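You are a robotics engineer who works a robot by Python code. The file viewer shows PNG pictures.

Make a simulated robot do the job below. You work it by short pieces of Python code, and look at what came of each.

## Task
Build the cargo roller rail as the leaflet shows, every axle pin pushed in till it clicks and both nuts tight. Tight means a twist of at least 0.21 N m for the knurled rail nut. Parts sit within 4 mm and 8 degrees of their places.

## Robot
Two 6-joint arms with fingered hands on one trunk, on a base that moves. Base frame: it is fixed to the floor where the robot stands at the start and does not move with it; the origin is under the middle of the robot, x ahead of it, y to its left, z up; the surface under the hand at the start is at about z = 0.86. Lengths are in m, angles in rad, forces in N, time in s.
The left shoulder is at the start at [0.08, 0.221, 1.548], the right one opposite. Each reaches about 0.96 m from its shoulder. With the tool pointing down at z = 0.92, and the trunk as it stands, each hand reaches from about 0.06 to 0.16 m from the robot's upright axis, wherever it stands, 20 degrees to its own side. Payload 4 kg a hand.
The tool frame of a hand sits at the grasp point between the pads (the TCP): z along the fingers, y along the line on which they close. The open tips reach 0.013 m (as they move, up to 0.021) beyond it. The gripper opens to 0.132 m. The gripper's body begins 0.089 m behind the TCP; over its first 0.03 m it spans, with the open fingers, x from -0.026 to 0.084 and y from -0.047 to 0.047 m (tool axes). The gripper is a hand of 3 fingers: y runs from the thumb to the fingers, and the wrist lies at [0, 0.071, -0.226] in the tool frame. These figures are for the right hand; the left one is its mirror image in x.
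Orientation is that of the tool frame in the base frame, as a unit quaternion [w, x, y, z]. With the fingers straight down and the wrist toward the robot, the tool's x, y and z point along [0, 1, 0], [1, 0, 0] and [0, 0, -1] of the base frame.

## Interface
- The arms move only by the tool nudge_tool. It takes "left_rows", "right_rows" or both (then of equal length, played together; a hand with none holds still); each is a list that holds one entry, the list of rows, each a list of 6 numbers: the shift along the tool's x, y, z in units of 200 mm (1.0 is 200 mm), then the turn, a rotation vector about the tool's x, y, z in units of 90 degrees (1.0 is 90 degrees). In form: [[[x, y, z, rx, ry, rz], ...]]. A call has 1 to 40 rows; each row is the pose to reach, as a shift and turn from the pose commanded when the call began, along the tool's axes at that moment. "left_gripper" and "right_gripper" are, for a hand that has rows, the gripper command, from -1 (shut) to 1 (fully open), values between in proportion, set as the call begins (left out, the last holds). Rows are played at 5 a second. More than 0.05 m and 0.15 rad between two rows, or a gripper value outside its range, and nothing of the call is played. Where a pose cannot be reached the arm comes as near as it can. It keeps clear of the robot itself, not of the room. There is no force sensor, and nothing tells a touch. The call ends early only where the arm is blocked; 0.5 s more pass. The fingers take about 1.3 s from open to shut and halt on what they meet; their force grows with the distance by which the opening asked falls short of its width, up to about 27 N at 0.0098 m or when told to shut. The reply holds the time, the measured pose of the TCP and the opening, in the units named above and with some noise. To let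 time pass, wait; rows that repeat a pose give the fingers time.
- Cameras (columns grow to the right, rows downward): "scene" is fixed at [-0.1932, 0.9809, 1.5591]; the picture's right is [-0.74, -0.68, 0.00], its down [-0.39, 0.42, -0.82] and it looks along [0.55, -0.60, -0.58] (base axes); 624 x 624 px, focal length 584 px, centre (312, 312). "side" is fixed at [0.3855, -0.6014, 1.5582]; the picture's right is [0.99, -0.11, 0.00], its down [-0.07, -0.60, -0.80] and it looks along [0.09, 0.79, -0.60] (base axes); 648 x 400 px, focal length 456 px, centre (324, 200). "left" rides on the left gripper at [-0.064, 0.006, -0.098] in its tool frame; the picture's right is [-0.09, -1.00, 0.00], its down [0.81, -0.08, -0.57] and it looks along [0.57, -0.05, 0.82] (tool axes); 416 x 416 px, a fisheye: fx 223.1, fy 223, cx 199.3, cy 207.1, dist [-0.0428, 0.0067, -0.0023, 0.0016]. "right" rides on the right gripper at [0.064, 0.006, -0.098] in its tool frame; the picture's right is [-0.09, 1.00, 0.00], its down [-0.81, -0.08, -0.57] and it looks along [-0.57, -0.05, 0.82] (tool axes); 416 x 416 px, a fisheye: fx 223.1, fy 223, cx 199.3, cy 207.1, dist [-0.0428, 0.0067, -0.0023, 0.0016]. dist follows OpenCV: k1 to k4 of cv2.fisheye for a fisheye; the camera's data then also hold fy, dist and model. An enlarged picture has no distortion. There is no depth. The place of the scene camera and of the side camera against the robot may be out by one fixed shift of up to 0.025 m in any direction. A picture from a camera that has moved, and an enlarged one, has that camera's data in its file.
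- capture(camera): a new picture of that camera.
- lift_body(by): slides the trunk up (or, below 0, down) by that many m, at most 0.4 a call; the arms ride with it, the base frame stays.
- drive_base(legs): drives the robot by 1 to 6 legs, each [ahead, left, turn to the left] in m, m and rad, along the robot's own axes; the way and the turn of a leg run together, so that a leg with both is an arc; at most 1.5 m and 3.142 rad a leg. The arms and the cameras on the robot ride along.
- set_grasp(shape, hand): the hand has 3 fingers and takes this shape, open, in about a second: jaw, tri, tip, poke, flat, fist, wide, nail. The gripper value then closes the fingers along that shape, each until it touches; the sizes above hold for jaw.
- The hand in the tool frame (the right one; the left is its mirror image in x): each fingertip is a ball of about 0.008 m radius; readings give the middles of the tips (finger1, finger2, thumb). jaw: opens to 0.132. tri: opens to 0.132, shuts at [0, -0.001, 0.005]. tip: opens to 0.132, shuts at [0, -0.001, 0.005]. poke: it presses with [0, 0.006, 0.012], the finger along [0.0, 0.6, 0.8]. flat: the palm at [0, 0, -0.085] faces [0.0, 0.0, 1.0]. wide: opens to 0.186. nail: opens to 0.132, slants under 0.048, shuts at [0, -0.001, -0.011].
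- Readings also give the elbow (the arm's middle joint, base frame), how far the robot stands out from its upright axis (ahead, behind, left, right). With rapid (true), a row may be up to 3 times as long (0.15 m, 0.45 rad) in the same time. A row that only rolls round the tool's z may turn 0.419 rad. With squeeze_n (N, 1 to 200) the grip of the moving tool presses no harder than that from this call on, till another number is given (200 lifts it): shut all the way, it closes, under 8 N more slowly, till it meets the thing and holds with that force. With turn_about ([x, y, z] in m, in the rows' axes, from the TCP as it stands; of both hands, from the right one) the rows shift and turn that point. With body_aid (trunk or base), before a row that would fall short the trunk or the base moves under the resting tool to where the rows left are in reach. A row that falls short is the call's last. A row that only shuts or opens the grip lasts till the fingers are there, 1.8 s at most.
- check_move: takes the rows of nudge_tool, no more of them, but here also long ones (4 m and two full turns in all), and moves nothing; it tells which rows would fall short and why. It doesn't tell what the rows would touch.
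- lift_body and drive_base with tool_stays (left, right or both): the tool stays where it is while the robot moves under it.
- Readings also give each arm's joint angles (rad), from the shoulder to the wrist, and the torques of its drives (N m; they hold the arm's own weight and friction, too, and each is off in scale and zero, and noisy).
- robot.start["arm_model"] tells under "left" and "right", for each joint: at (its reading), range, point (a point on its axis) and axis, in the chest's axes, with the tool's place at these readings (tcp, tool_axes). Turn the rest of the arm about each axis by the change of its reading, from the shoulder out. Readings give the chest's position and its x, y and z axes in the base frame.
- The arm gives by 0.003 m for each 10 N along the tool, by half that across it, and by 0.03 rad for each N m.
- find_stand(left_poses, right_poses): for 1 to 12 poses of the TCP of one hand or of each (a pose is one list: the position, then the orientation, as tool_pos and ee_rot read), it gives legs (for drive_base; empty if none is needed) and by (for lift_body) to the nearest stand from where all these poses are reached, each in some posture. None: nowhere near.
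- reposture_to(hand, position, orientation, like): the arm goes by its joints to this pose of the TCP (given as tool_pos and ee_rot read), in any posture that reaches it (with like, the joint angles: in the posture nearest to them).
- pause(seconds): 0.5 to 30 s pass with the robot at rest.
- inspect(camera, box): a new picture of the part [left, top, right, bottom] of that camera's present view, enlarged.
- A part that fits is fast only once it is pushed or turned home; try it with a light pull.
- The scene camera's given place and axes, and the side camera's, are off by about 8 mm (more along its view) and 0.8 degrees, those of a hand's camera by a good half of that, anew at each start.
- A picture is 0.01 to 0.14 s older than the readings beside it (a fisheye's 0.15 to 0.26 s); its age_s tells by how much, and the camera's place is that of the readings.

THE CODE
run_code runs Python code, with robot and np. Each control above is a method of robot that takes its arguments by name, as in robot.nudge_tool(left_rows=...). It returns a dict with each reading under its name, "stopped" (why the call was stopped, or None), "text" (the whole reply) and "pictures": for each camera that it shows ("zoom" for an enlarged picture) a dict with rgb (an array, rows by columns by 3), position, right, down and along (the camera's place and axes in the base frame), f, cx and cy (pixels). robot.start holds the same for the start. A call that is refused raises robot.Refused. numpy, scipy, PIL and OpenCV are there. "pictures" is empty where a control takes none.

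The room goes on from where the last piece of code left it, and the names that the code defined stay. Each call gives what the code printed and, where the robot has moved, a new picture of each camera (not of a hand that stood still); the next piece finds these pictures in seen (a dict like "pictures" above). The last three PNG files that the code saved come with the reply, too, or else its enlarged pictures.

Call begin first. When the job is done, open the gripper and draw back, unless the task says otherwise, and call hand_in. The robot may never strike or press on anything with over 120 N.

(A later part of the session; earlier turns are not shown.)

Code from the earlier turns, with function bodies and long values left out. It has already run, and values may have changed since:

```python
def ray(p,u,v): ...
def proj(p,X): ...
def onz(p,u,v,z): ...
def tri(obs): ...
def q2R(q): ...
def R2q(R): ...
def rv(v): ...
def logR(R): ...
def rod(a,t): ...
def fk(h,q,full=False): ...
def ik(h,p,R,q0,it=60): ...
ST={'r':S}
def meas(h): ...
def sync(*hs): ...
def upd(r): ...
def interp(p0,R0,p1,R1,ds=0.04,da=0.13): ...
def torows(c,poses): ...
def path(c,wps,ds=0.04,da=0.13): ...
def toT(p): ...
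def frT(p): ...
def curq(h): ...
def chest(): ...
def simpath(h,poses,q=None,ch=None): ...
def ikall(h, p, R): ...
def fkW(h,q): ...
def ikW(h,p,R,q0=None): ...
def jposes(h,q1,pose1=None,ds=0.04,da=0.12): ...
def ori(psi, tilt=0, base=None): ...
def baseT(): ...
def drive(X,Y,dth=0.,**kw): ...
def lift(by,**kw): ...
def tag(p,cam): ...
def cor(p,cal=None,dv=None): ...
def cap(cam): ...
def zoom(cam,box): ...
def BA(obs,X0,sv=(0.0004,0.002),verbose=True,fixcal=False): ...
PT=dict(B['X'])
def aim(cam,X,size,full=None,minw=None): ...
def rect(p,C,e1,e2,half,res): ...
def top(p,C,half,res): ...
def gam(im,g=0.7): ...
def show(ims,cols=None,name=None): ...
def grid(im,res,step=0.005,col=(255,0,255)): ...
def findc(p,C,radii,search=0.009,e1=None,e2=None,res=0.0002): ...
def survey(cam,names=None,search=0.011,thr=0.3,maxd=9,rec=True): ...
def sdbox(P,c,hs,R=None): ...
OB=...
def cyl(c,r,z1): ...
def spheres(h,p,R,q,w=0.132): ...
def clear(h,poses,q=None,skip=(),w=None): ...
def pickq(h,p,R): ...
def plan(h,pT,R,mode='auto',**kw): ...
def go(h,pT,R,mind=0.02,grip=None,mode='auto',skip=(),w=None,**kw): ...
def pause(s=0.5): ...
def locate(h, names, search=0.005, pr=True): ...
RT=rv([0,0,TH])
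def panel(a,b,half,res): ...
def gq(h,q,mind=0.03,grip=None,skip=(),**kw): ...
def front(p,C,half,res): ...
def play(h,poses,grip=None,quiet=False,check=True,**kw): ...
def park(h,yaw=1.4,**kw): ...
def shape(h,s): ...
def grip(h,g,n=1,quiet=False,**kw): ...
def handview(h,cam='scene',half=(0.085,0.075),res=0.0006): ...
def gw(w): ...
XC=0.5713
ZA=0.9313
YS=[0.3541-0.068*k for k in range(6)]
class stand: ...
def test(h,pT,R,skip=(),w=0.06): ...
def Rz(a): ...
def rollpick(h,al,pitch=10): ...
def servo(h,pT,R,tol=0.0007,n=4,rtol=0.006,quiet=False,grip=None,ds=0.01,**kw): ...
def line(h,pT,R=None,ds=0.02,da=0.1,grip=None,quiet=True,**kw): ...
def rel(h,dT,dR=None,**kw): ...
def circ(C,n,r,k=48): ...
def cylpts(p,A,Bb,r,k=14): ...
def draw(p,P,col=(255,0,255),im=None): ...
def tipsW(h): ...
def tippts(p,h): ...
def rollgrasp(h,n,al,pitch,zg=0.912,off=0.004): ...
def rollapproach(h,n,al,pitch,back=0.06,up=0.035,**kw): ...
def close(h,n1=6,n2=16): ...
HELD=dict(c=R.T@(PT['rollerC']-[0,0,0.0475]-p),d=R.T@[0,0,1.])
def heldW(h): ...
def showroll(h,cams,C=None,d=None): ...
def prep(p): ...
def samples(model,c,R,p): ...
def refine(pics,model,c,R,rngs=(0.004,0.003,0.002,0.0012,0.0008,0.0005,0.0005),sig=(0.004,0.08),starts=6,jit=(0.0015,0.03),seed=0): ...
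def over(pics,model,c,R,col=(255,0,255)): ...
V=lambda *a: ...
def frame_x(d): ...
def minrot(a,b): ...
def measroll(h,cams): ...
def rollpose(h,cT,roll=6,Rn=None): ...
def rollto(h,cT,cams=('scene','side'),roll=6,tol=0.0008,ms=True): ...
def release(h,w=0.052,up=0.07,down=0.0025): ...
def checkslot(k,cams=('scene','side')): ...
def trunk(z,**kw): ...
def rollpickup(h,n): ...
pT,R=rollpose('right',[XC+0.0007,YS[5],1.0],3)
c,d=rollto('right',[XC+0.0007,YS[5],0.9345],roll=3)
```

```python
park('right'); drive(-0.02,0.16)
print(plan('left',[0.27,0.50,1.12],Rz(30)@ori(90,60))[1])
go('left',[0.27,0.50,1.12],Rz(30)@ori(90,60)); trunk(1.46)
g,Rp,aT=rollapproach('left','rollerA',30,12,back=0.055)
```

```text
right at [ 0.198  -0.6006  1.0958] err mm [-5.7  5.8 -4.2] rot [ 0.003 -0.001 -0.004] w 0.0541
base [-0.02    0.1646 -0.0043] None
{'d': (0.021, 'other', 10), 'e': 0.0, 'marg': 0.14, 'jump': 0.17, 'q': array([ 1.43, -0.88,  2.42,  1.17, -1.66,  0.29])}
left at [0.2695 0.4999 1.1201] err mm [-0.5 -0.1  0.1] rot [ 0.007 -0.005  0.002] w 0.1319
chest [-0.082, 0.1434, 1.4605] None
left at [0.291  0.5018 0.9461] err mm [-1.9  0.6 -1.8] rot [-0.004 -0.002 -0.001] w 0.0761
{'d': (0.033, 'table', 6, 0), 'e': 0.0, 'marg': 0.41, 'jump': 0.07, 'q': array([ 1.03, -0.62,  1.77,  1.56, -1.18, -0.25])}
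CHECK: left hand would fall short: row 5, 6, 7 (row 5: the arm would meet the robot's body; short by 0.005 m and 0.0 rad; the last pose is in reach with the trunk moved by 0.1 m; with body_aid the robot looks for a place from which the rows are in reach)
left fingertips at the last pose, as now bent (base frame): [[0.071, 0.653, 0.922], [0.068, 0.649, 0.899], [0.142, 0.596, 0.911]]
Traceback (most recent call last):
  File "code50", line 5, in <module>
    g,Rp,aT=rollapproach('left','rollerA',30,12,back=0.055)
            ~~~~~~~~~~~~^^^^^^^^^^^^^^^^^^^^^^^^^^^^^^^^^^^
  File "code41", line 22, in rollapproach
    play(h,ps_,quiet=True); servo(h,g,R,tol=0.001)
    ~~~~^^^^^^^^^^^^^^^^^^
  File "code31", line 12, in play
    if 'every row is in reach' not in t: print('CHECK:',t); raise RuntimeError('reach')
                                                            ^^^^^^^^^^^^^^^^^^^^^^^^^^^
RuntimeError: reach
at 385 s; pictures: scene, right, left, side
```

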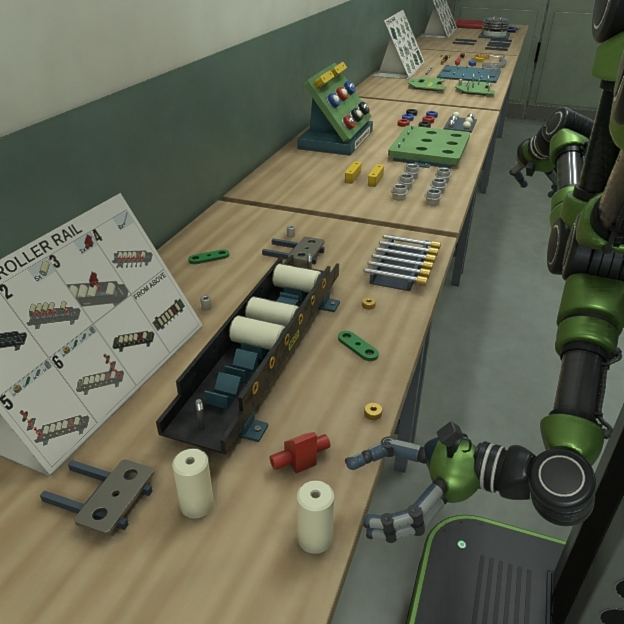

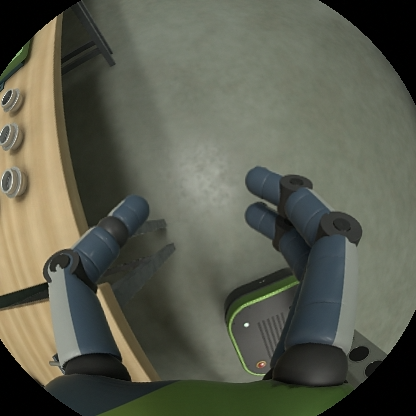

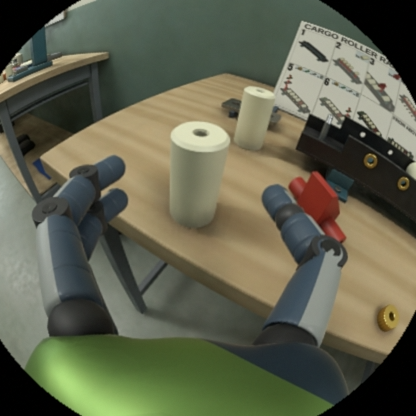

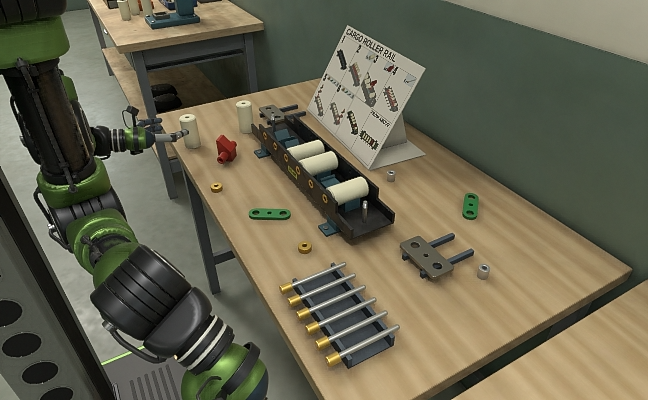

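```python
trunk(1.50)
g,Rp,aT=rollapproach('left','rollerA',18,12,back=0.055)
```

```text
chest [-0.0823, 0.1437, 1.4992] None
left at [0.2876 0.5137 0.9481] err mm [0.1 0.4 0.2] rot [ 0.001 -0.001 -0.003] w 0.0765
{'d': (0.033, 'table', 6, 0), 'e': 0.0, 'marg': 0.19, 'jump': 0.06, 'q': array([ 1.23, -0.47,  1.57,  1.4 , -1.55, -0.33])}
servo 4 at [0.3388 0.5295 0.9118] err [-1.  -0.8 -1.1] rot [ 0.  2. -2.] cmd-tgt [-1.8 -0.6 -0.8]
seen offset 0.8771288394927979 [1.6 0.8 0. ]
at 394 s; pictures: scene, right, left, side, v0036.png
```

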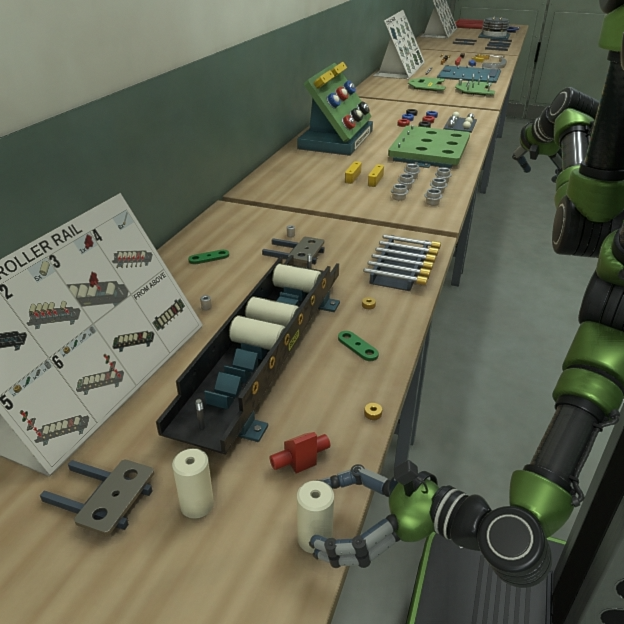

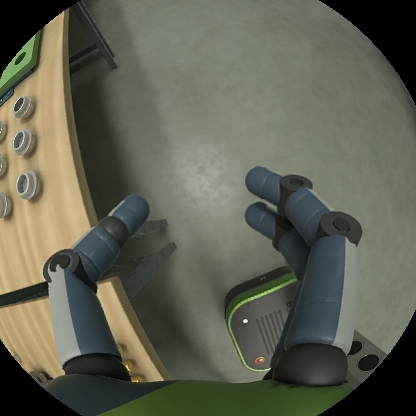

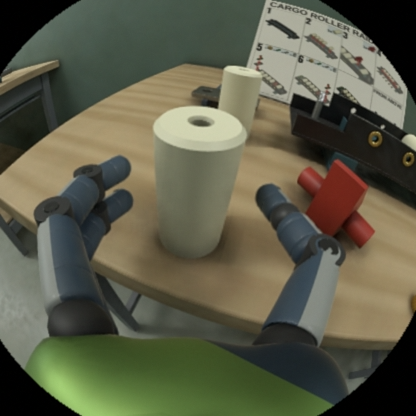

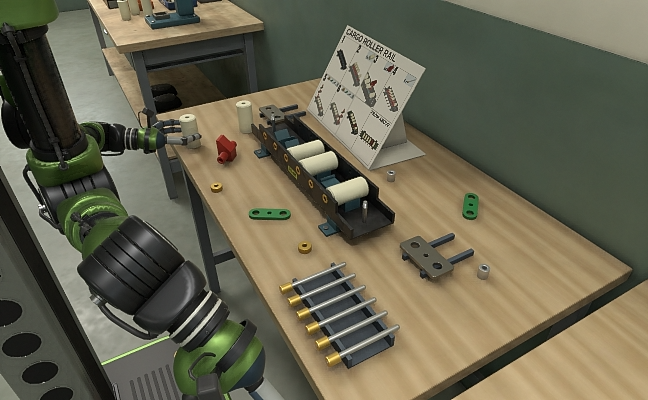

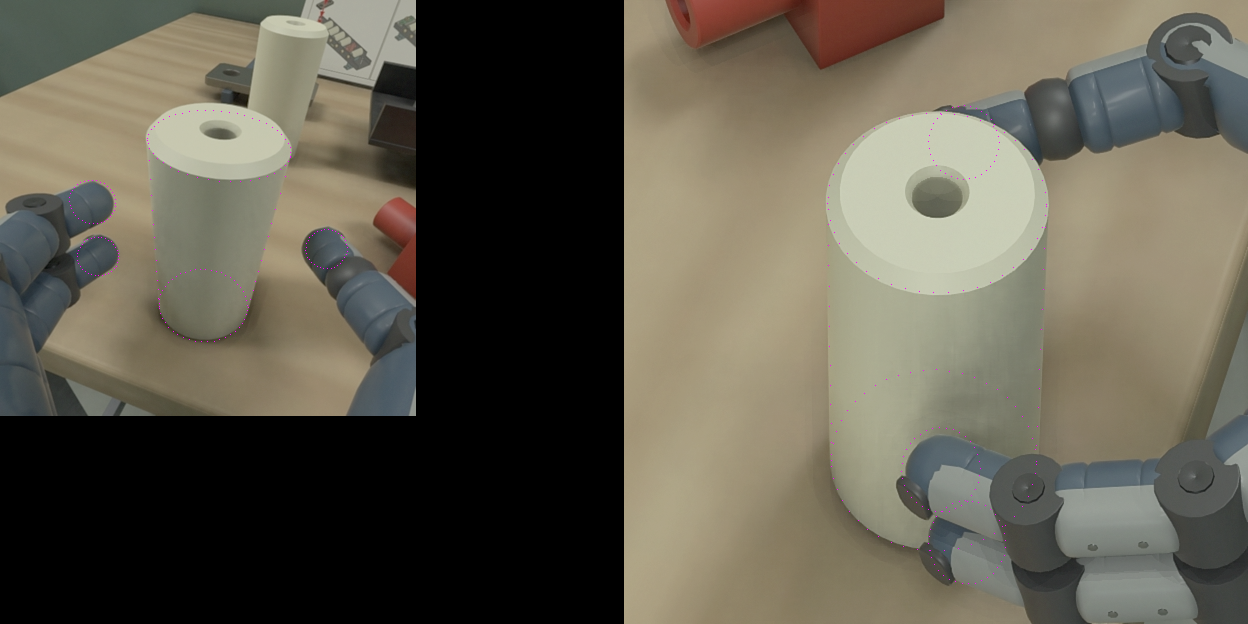

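```python
rel('left',[0.0012,0.0006,0.0005]); 
rollpickup('left','rollerA'); trunk(1.56)
go('left',[0.50,0.40,1.09],ori(90,20),mind=0.05)
pT,R=rollpose('left',[XC+0.0005,YS[1]+0.001,1.0],8)
go('left',pT+[0,0,0.02],R,mind=0.04); line('left',pT,R); pause(); measroll('left',['scene','side'])
c,d=rollto('left',[XC+0.0005,YS[1]+0.001,0.976],roll=8)
```

```text
w 0.0422 [[-0.012, 0.0301, 0.0051], [0.0122, 0.0297, 0.0048], [-0.0002, -0.0283, 0.0039]]
w 0.041 [[-0.0125, 0.0286, 0.005], [0.0119, 0.0276, 0.0055], [-0.0003, -0.0277, 0.0034]]
chest [-0.0843, 0.1432, 1.5599] None
CHECK: left hand would fall short: row 1, 2, 3, 4, 5, 6, 7, 8, 9 (row 1: the arm would meet the robot's body; short by 0.004 m and 0.017 rad; another posture of the arm reaches the last pose; with body_aid the robot looks for a place from which the rows are in reach)
left fingertips at the last pose, as now bent (base frame): [[0.3, 0.597, 1.09], [0.28, 0.587, 1.082], [0.312, 0.54, 1.087]]
Traceback (most recent call last):
  File "code52", line 4, in <module>
    go('left',[0.50,0.40,1.09],ori(90,20),mind=0.05)
    ~~^^^^^^^^^^^^^^^^^^^^^^^^^^^^^^^^^^^^^^^^^^^^^^
  File "code19", line 61, in go
    r=play(h,ps,grip,**kw)
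  File "code31", line 12, in play
    if 'every row is in reach' not in t: print('CHECK:',t); raise RuntimeError('reach')
                                                            ^^^^^^^^^^^^^^^^^^^^^^^^^^^
RuntimeError: reach
at 403 s; pictures: scene, right, left, side
```

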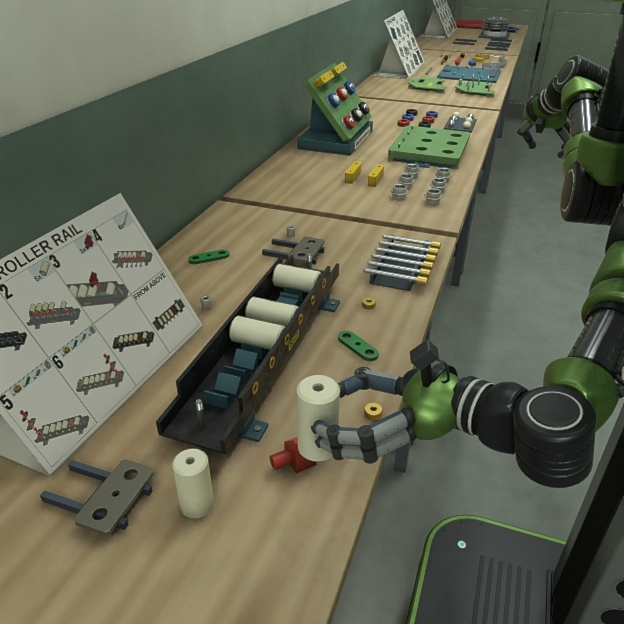

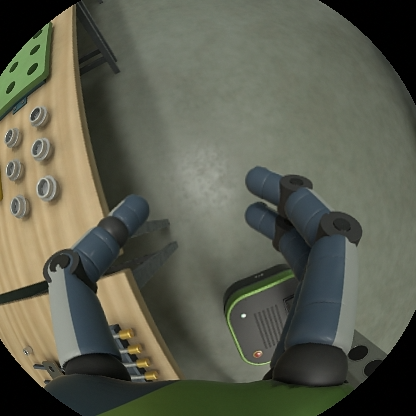

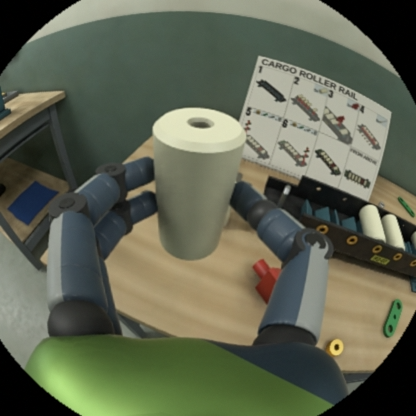

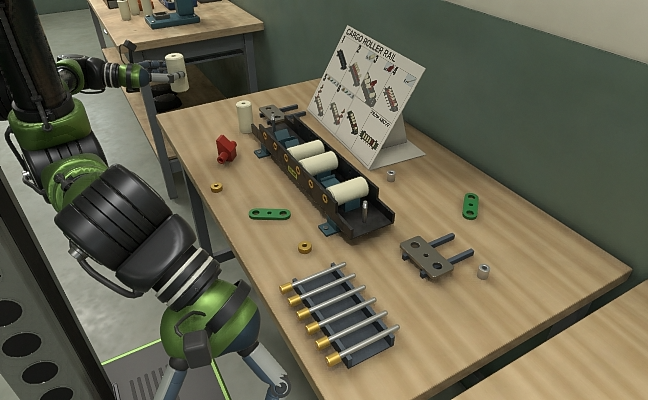

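```python
print(curq('left'))
go('left',[0.50,0.56,1.10],Rz(10)@ori(90,60),mind=0.05)
go('left',[0.52,0.40,1.09],ori(90,20),mind=0.05)
pT,R=rollpose('left',[XC+0.0005,YS[1]+0.001,1.0],8)
go('left',pT+[0,0,0.02],R,mind=0.04); line('left',pT,R); pause(); measroll('left',['scene','side'])
c,d=rollto('left',[XC+0.0005,YS[1]+0.001,0.976],roll=8)
```

```text
[ 1.267 -0.606  2.016  1.403 -1.627 -0.04 ]
CHECK: left hand would fall short: row 2, 3, 4, 5 (row 2: the arm would meet the robot's body; short by 0.021 m and 0.035 rad; another posture of the arm reaches the last pose; with body_aid the robot looks for a place from which the rows are in reach)
left fingertips at the last pose, as now bent (base frame): [[0.229, 0.742, 1.108], [0.219, 0.734, 1.087], [0.254, 0.691, 1.098]]
Traceback (most recent call last):
  File "code53", line 3, in <module>
    go('left',[0.50,0.56,1.10],Rz(10)@ori(90,60),mind=0.05)
    ~~^^^^^^^^^^^^^^^^^^^^^^^^^^^^^^^^^^^^^^^^^^^^^^^^^^^^^
  File "code19", line 61, in go
    r=play(h,ps,grip,**kw)
  File "code31", line 12, in play
    if 'every row is in reach' not in t: print('CHECK:',t); raise RuntimeError('reach')
                                                            ^^^^^^^^^^^^^^^^^^^^^^^^^^^
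RuntimeError: reach
at 403 s; pictures: scene, side
```

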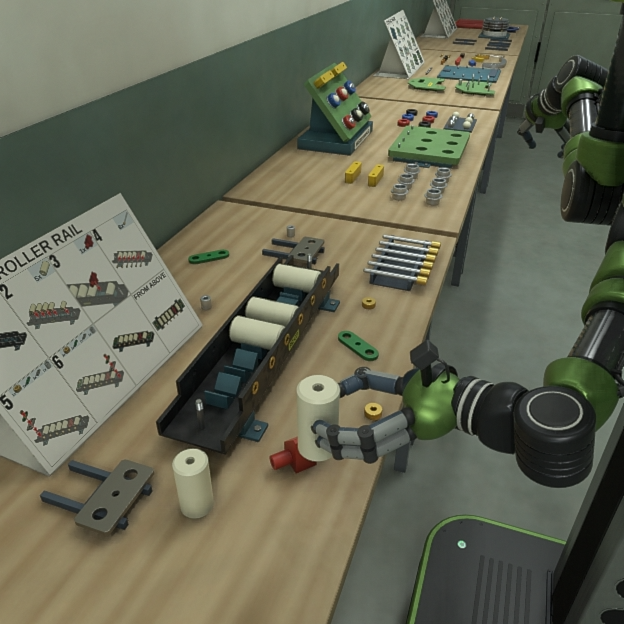

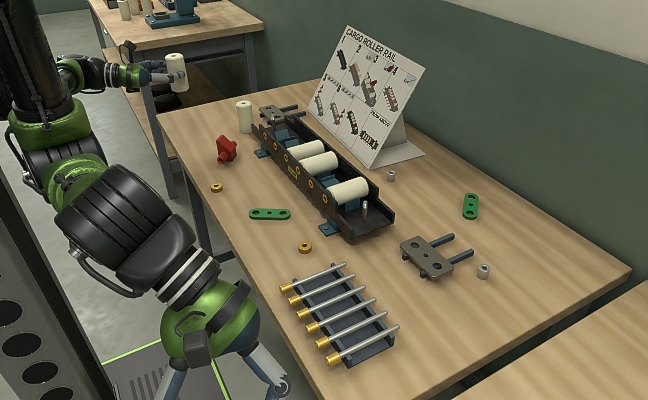

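```python
q=curq('left'); gq('left',[q[0],-0.22,1.75,q[3],q[4],q[5]])
go('left',[0.52,0.56,1.10],Rz(10)@ori(90,50),mind=0.05)
go('left',[0.52,0.40,1.09],ori(90,20),mind=0.05)
pT,R=rollpose('left',[XC+0.0005,YS[1]+0.001,1.0],8)
go('left',pT+[0,0,0.02],R,mind=0.04); line('left',pT,R); pause(); measroll('left',['scene','side'])
c,d=rollto('left',[XC+0.0005,YS[1]+0.001,0.976],roll=8)
```

```text
left at [0.3754 0.6734 1.0978] err mm [-2.2 -0.5 -1.2] rot [-0.005 -0.002 -0.   ] w 0.041
left at [0.5198 0.558  1.0976] err mm [-0.2 -2.  -2.4] rot [ 0.002  0.004 -0.   ] w 0.0407
left at [0.5184 0.3995 1.0888] err mm [-1.6 -0.5 -1.2] rot [-0.002  0.001 -0.004] w 0.0406
left at [0.5767 0.2915 1.0328] err mm [-1.3  3.8  3.7] rot [-0.    -0.001 -0.   ] w 0.0408
roller [0.5707 0.2888 1.0002] dir [ 1.     -0.0029  0.0007] shift [-0.1 -1.2 -1.2] [0.35 0.35]
servo 1 at [0.5784 0.2885 0.9861] err [ 0.4 -0.4 -0.1] rot [ 1. -1. -3.] cmd-tgt [ 1.2  0.1 -2. ]
roller [0.5721 0.2873 0.9748] dir [ 0.9999 -0.0056 -0.0135] shift [-0.1  0.6 -1. ] [0.33 0.45]
at 414 s; pictures: scene, left, side, v0037.png, v0038.png
```

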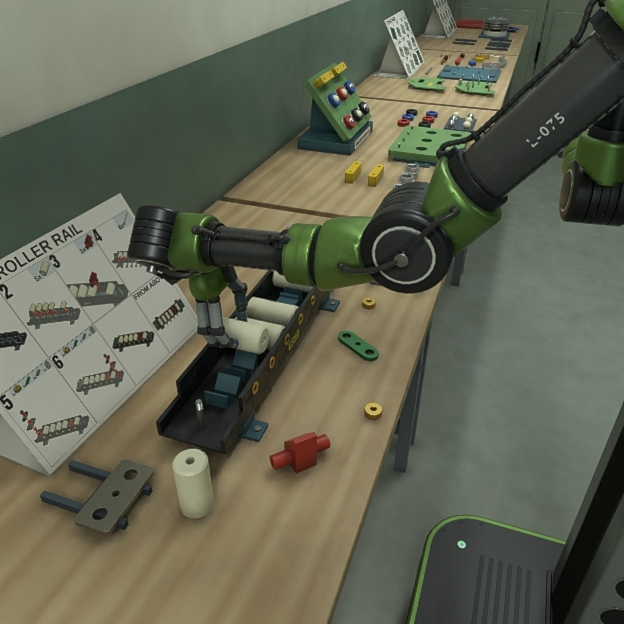

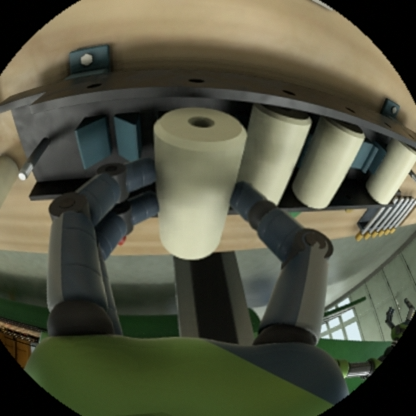

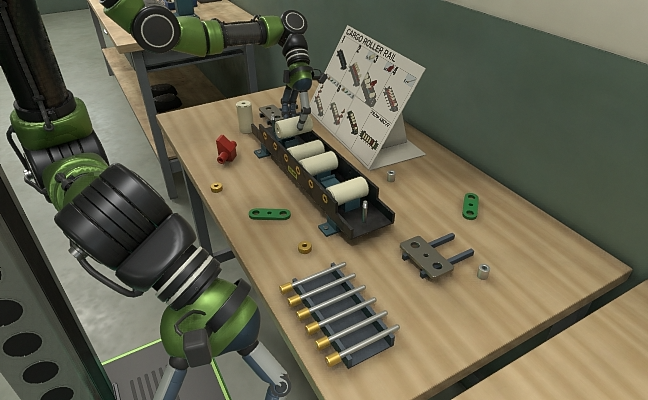

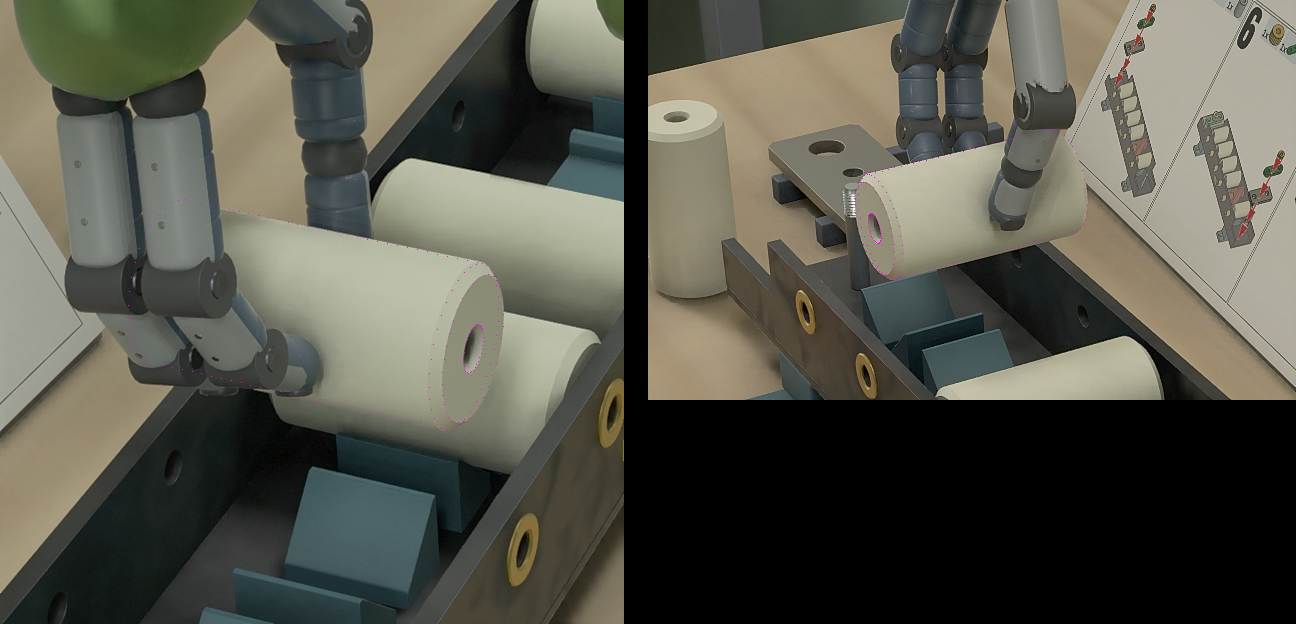

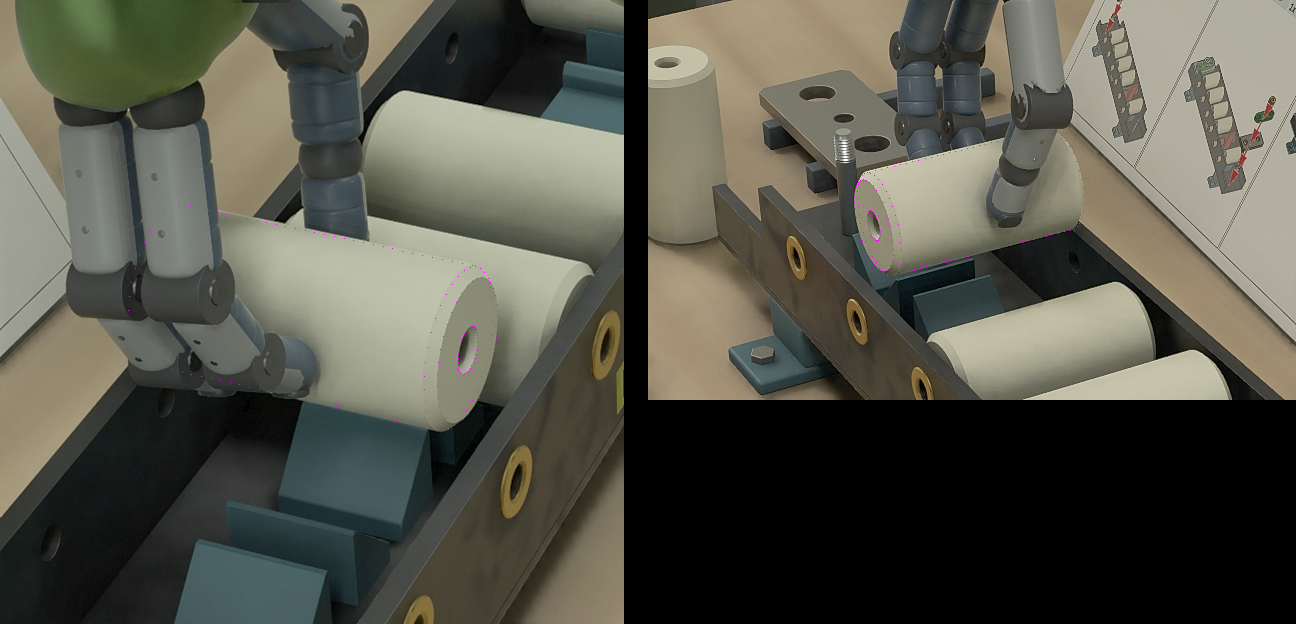

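```python
c,d=rollto('left',[XC,YS[1]+0.001,0.9345],roll=8)
assert abs(toT(c)[1]-YS[1])<0.003 and toT(c)[2]<0.9375
release('left',w=0.050,down=max(0.0005,toT(c)[2]-0.9322))
go('left',[0.53,0.42,1.09],ori(90,20),mind=0.03)
go('left',[0.46,0.56,1.10],ori(88,60)); pause(); checkslot(1); checkslot(2); trunk(1.45)
g,Rp,aT=rollapproach('left','rollerB',-6,12,back=0.055)
```

```text
servo 0 at [0.5767 0.2886 0.9458] err [-0.7  0.4 -0.1] rot [-3.  1.  4.] cmd-tgt [ 0.8  0.5 -0.9]
roller [0.5705 0.2865 0.9362] dir [1.     0.006  0.0063] shift [-0.1 -0.9  1.8] [0.23 0.21]
w 0.0493 [[-0.0117, 0.0325, 0.0053], [0.0122, 0.0326, 0.0047], [-0.0002, -0.0342, 0.0037]]
left at [0.5305 0.4189 1.0904] err mm [ 0.5 -1.1  0.4] rot [-0.006  0.001 -0.   ] w 0.0496
left at [0.4579 0.5597 1.1008] err mm [-2.1 -0.3  0.8] rot [ 0.003 -0.005 -0.002] w 0.0496
slot 2 off mm [ 0.1 -0.1 -1.1] dir [1.     0.0002 0.0018] [0.26 0.24]
slot 3 off mm [-1.5 -0.1 -0.6] dir [ 1.     -0.0007  0.0014] [0.17 0.23]
chest [-0.0822, 0.1439, 1.4502] None
left at [0.4602 0.5449 0.9469] err mm [-0.2 -0.6 -1. ] rot [-0.005  0.001  0.002] w 0.0739
{'d': (0.022, 'rail', 6, 2), 'e': 0.0, 'marg': 0.31, 'jump': 0.04, 'q': array([ 0.79, -0.03,  1.37,  1.41, -1.57, -0.1 ])}
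servo 1 at [0.5146 0.5389 0.9121] err [-0.5 -0.9 -0.8] rot [-5.  1.  2.] cmd-tgt [ 0.2 -0.8  1.7]
seen offset 0.8403008580207825 [ 2.1 -1.6  0. ]
at 432 s; pictures: scene, right, left, side, v0039.png, v0040.png
```

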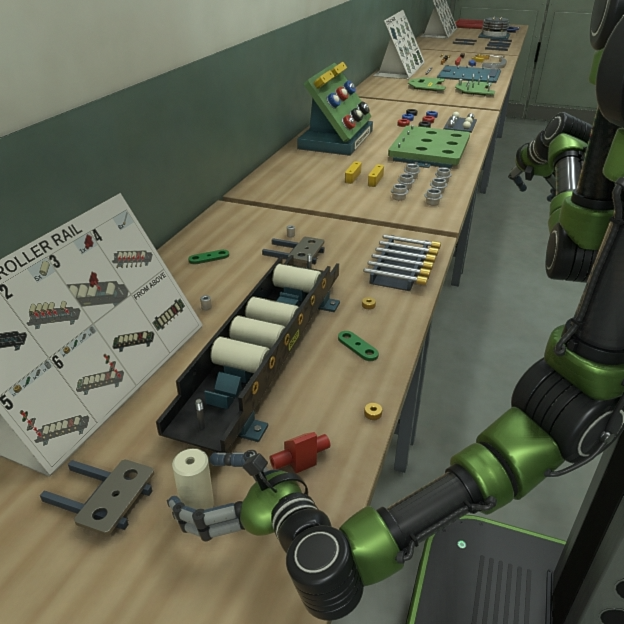

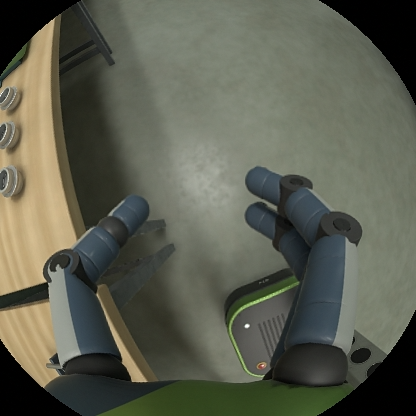

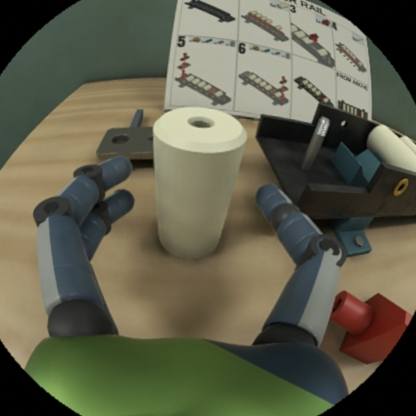

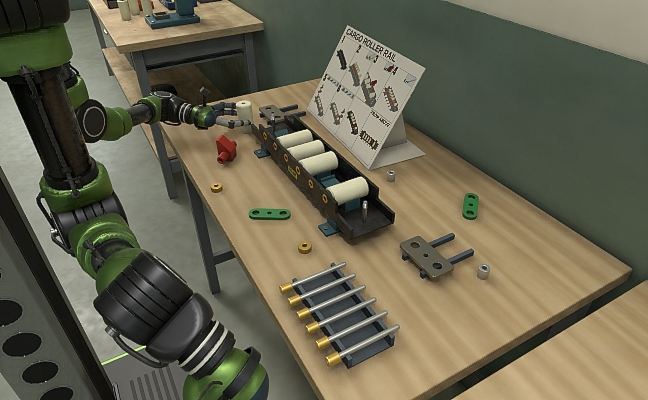

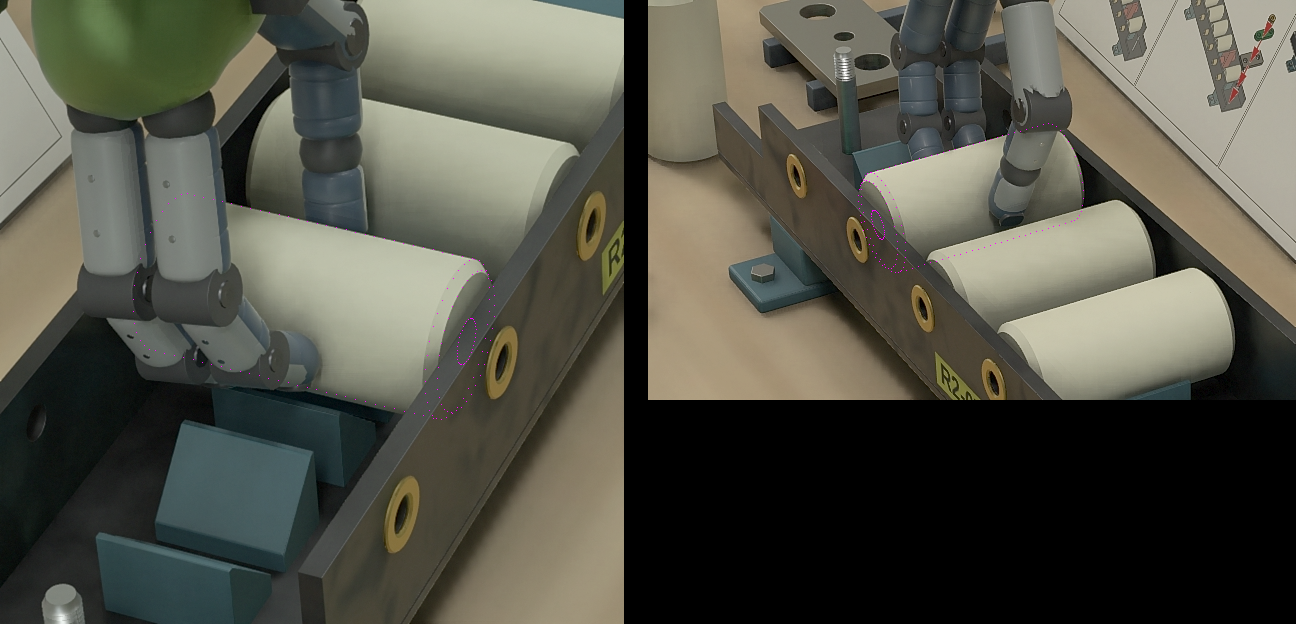

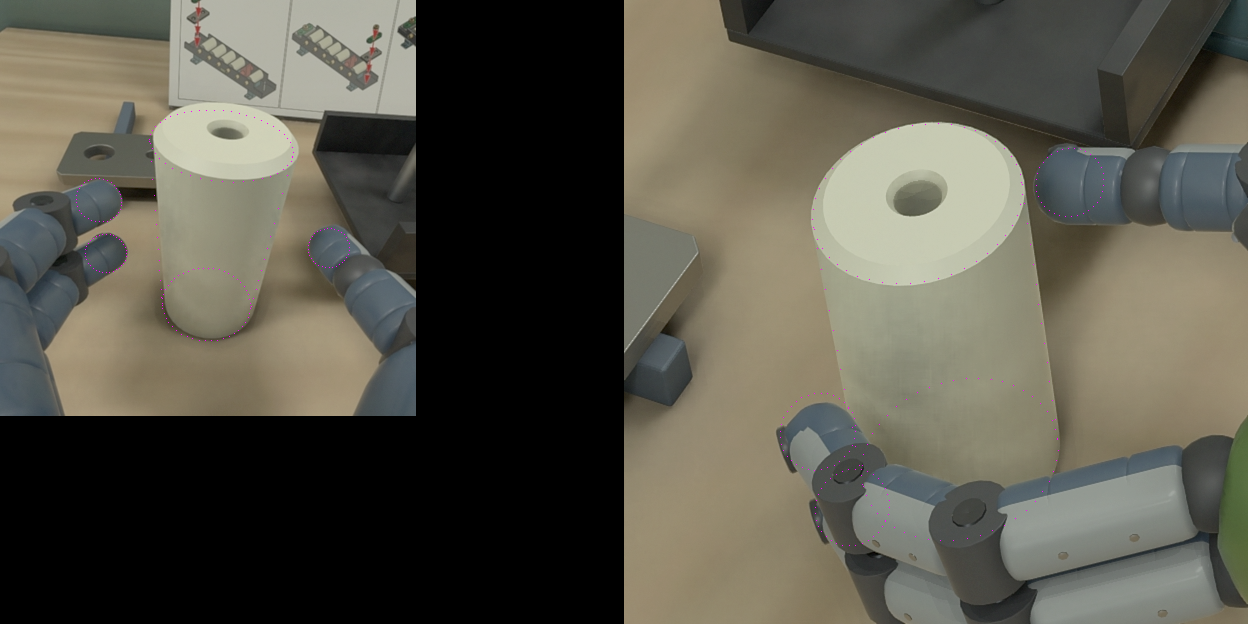

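```python
rel('left',[0.001,-0.0007,0.0005])
rollpickup('left','rollerB'); trunk(1.56)
go('left',[0.53,0.42,1.10],ori(90,20),mind=0.05)
pT,R=rollpose('left',[XC+0.0005,YS[0]+0.001,1.0],8)
go('left',pT+[0,0,0.015],R,mind=0.04); line('left',pT,R); pause(); measroll('left',['scene','side'])
c,d=rollto('left',[XC+0.0005,YS[0]+0.001,0.976],roll=8)
assert abs(toT(c)[0]-XC)<0.0022 and abs(toT(c)[1]-YS[0])<0.003
c,d=rollto('left',[XC,YS[0]+0.001,0.9345],roll=8)
assert abs(toT(c)[1]-YS[0])<0.003 and toT(c)[2]<0.9375
release('left',w=0.050,down=max(0.0005,toT(c)[2]-0.9322))
go('left',[0.50,0.42,1.12],ori(110,20),mind=0.03); pause()
show(checkslot(0,('scene','side','left'))); checkslot(1,('scene','side','left'));
```

```text
w 0.0424 [[-0.0118, 0.0303, 0.0045], [0.0116, 0.0289, 0.0053], [-0.001, -0.029, 0.0029]]
w 0.0415 [[-0.0126, 0.0292, 0.0057], [0.0114, 0.0277, 0.0061], [0.0, -0.0287, 0.0035]]
chest [-0.083, 0.1452, 1.5607] None
left at [0.5318 0.4228 1.1011] err mm [1.8 2.8 1.1] rot [-0.002  0.     0.   ] w 0.0413
left at [0.5793 0.3544 1.0284] err mm [ 0.7 -0.   5.9] rot [-0.005 -0.003  0.006] w 0.0413
roller [0.5748 0.3549 1.0009] dir [0.999  0.0069 0.0439] shift [ 1.  -2.  -1.3] [0.33 0.37]
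servo 2 at [0.5776 0.3564 0.9847] err [-0.5  0.   0.2] rot [-1. -0. -2.] cmd-tgt [-1.9 -1.4 -1.4]
roller [0.5708 0.3545 0.9753] dir [ 1.     -0.0027  0.0026] shift [-0.6 -0.6 -0.9] [0.34 0.37]
servo 0 at [0.5784 0.3573 0.9446] err [0.3 0.2 0.8] rot [-1.  0.  7.] cmd-tgt [-1.4 -1.4 -0.8]
roller [0.5712 0.3558 0.9353] dir [ 0.9999  0.0112 -0.001 ] shift [-0.4  0.5  0. ] [0.25 0.2 ]
w 0.0499 [[-0.012, 0.0331, 0.0052], [0.0124, 0.032, 0.0052], [-0.0009, -0.035, 0.0058]]
left at [0.5008 0.4222 1.1231] err mm [0.8 2.2 3.1] rot [-0.001  0.001  0.006] w 0.0503
slot 1 off mm [ 0.1 -0.1 -0.8] dir [1.     0.0001 0.0015] [0.3  0.2  0.42]
slot 2 off mm [-0.6  0.1 -1.3] dir [1.     0.0007 0.0009] [0.25 0.21 0.42]
at 462 s; pictures: scene, right, left, side, v0042.png, v0043.png, v0044.png
```

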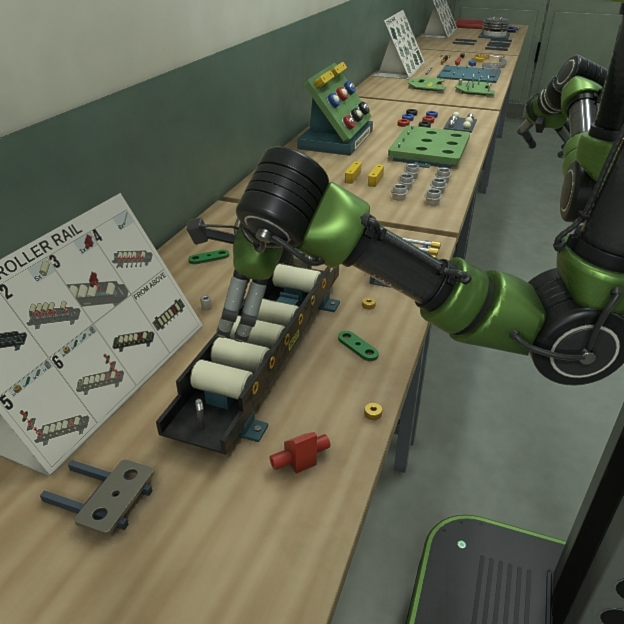

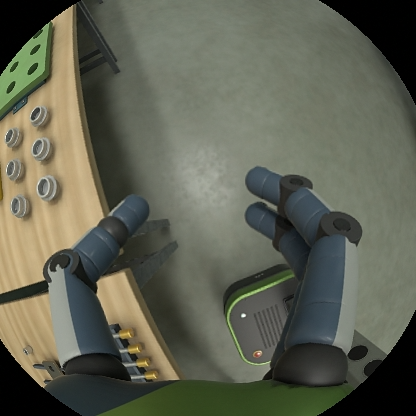

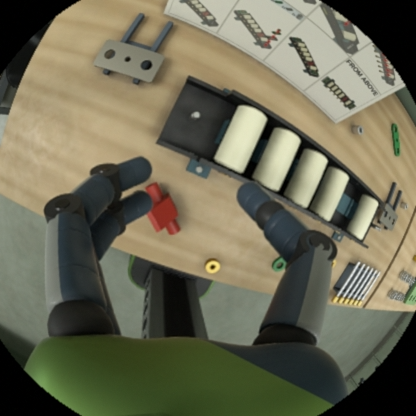

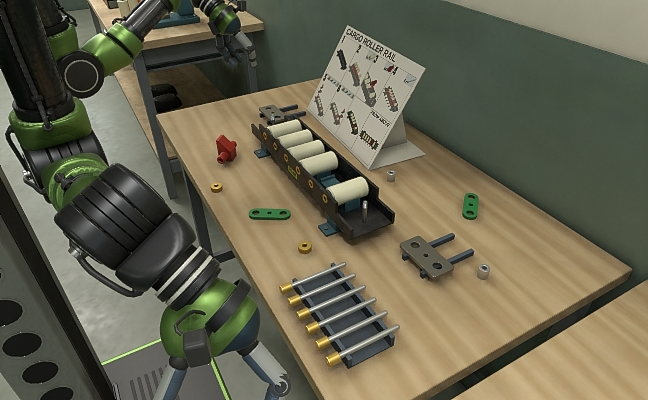

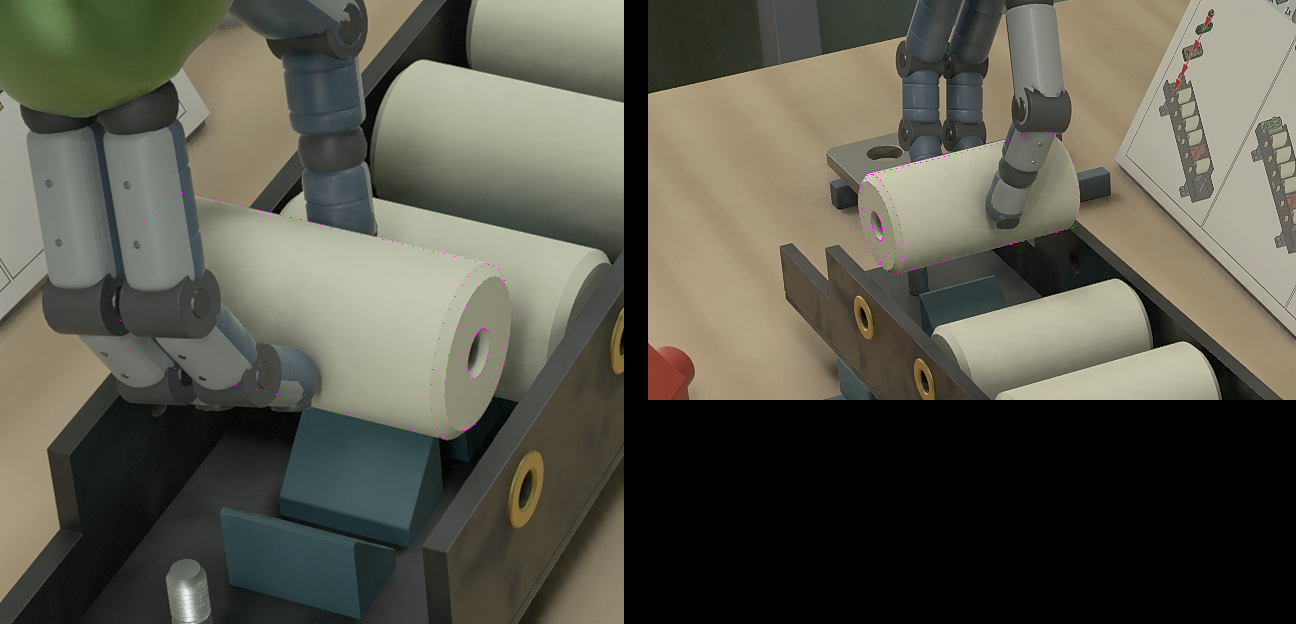

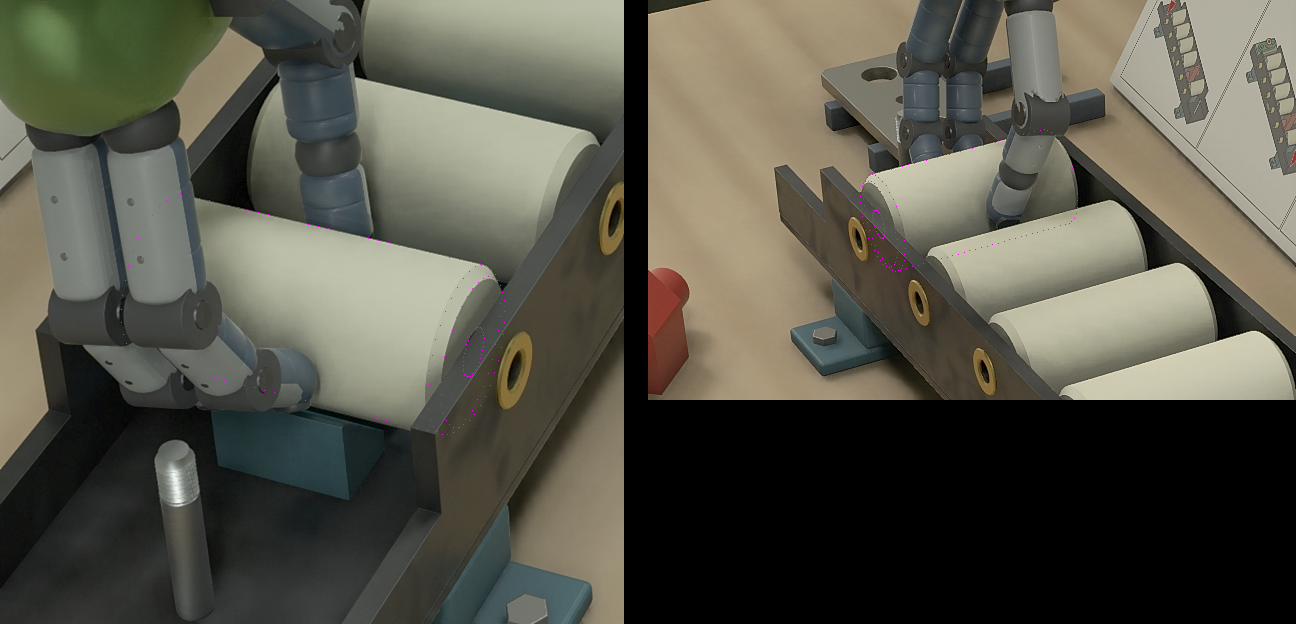

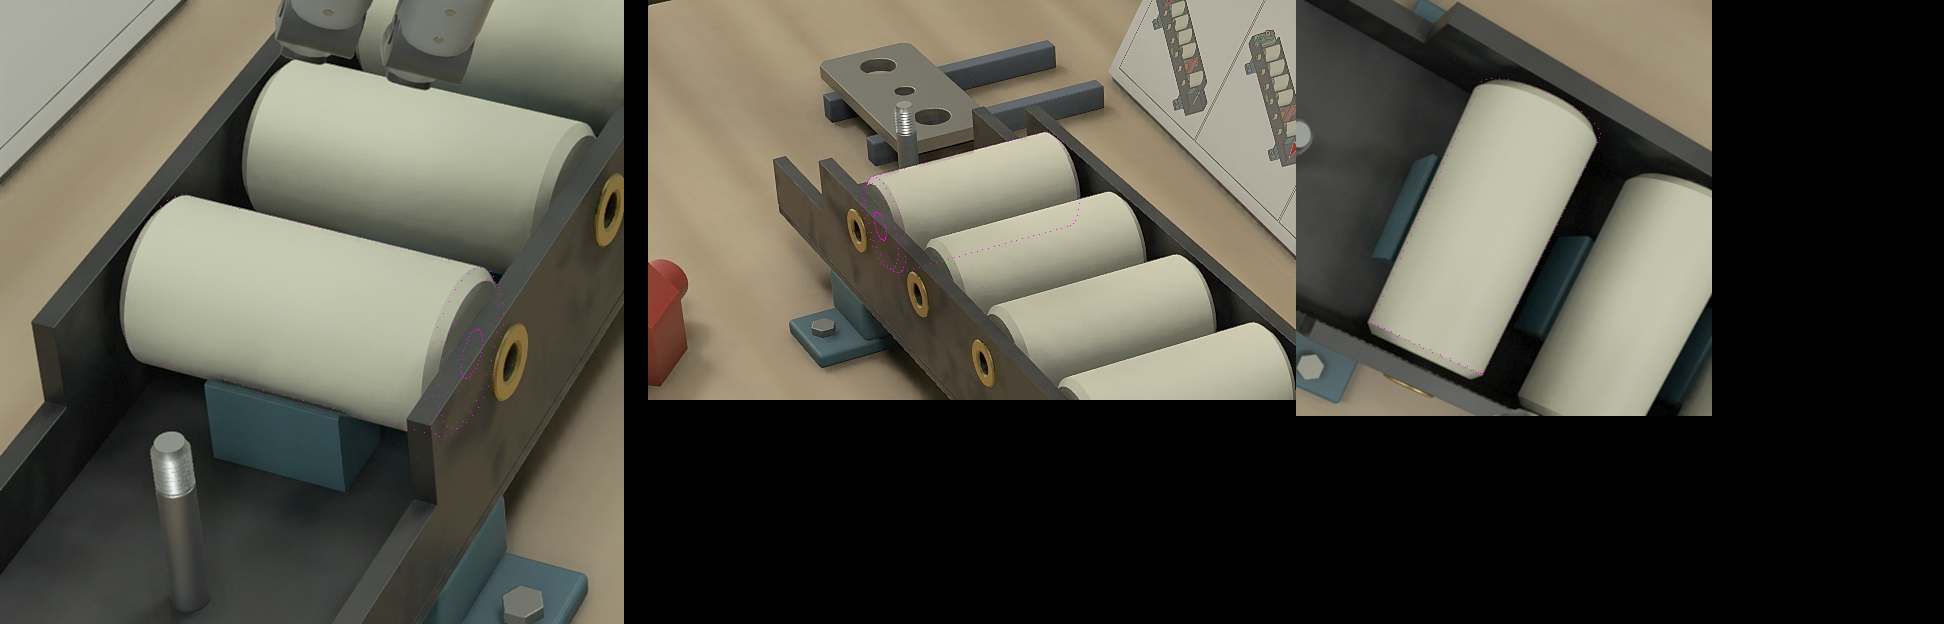

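```python
def prism(poly,hx):
    m=[];n=len(poly); poly=[np.array(p,float) for p in poly]; ctr=np.mean(poly,0); N=[]
    for i in range(n):
        e=poly[(i+1)%n]-poly[i]; nn=np.array([e[1],-e[0]]); nn*=np.sign(nn@(poly[i]-ctr))/np.linalg.norm(nn); N.append(V(0,*nn))
    for i in range(n):
        m.append(('seg',V(-hx,*poly[i]),V(hx,*poly[i]),[N[i],N[i-1]]))
        for s in(1,-1): m.append(('seg',V(s*hx,*poly[i]),V(s*hx,*poly[(i+1)%n]),[N[i],V(s,0,0)]))
    return m
M_PAWL=prism([(0.02,-0.0205),(0.02,0.0445),(0.0125,0.0445),(-0.02,0.0105),(-0.02,-0.0205)],0.018)+[('cyl',V(s*0.02,0,0),V(s*0.046,0,0),0.012,14) for s in(1,-1)]+[('circ',V(s*0.0475,0,0),V(s,0,0),r,1) for s in(1,-1) for r in(0.0118,0.006)]
cP=frT([0.415,0.4105,0.8795]); RP=RT@Rz(48.7)
zz=[aim(cam,cP,0.13) for cam in('scene','side')]; cP,RP,sc=refine(zz,M_PAWL,cP,RP); print(toT(cP),RT.T@RP,sc); show(over(zz,M_PAWL,cP,RP,(0,255,255)))
roll=np.radians(4)
# tool in pawl frame: y toward tall face, raised by the roll; z down
yt=V(0,np.cos(roll),np.sin(roll)); zt=V(0,np.sin(roll),-np.cos(roll)); Rg=np.c_[np.cross(yt,zt),yt,zt]
pg=V(0,0,0.006)-0.0045*zt
RPf=RT@Rz(180); cPf=frT([XC,YS[4],ZA])
for X,Y in ((0.0,0.03),(0.02,0.0)):
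  with stand(X,Y,1.56):
    print(test('left',toT(cP+RP@pg),RP@Rg,['pawl']),test('left',toT(cP+RP@pg)+[0,0,0.12],RP@Rg,['pawl']))
    print(test('left',toT(cPf+RPf@pg),RPf@Rg,['rail']),test('left',toT(cPf+RPf@pg)+[0,0,0.08],RPf@Rg,['rail']))
```

```text
[0.4151 0.4102 0.8795] [[ 0.6672 -0.7448 -0.0118]
 [ 0.7448  0.6672  0.0066]
 [ 0.003  -0.0132  0.9999]] [0.37 0.35]
((0.015, 'table'), 2, 0.65, [0.6, -0.06, 1.55, 0.63, -1.36, 1.72]) ((0.075, 'rail'), 2, 0.36, [0.59, -0.07, 1.9, 0.62, -1.64, 1.93])
((0.067, 'table'), 2, 0.28, [-0.43, 0.47, 1.0, -0.57, -1.73, -1.16]) ((0.147, 'table'), 2, 0.07, [-0.42, 0.45, 1.27, -0.61, -1.94, -1.31])
((0.015, 'table'), 2, 0.59, [0.7, -0.06, 1.54, 0.64, -1.42, 1.64]) ((0.075, 'rail'), 2, 0.31, [0.7, -0.06, 1.9, 0.64, -1.7, 1.85])
((0.067, 'table'), 2, 0.25, [-0.39, 0.37, 1.16, -0.59, -1.76, -1.23]) ((0.147, 'table'), 2, 0.05, [-0.39, 0.36, 1.4, -0.62, -1.95, -1.37])
at 462 s; pictures: v0045.png
```

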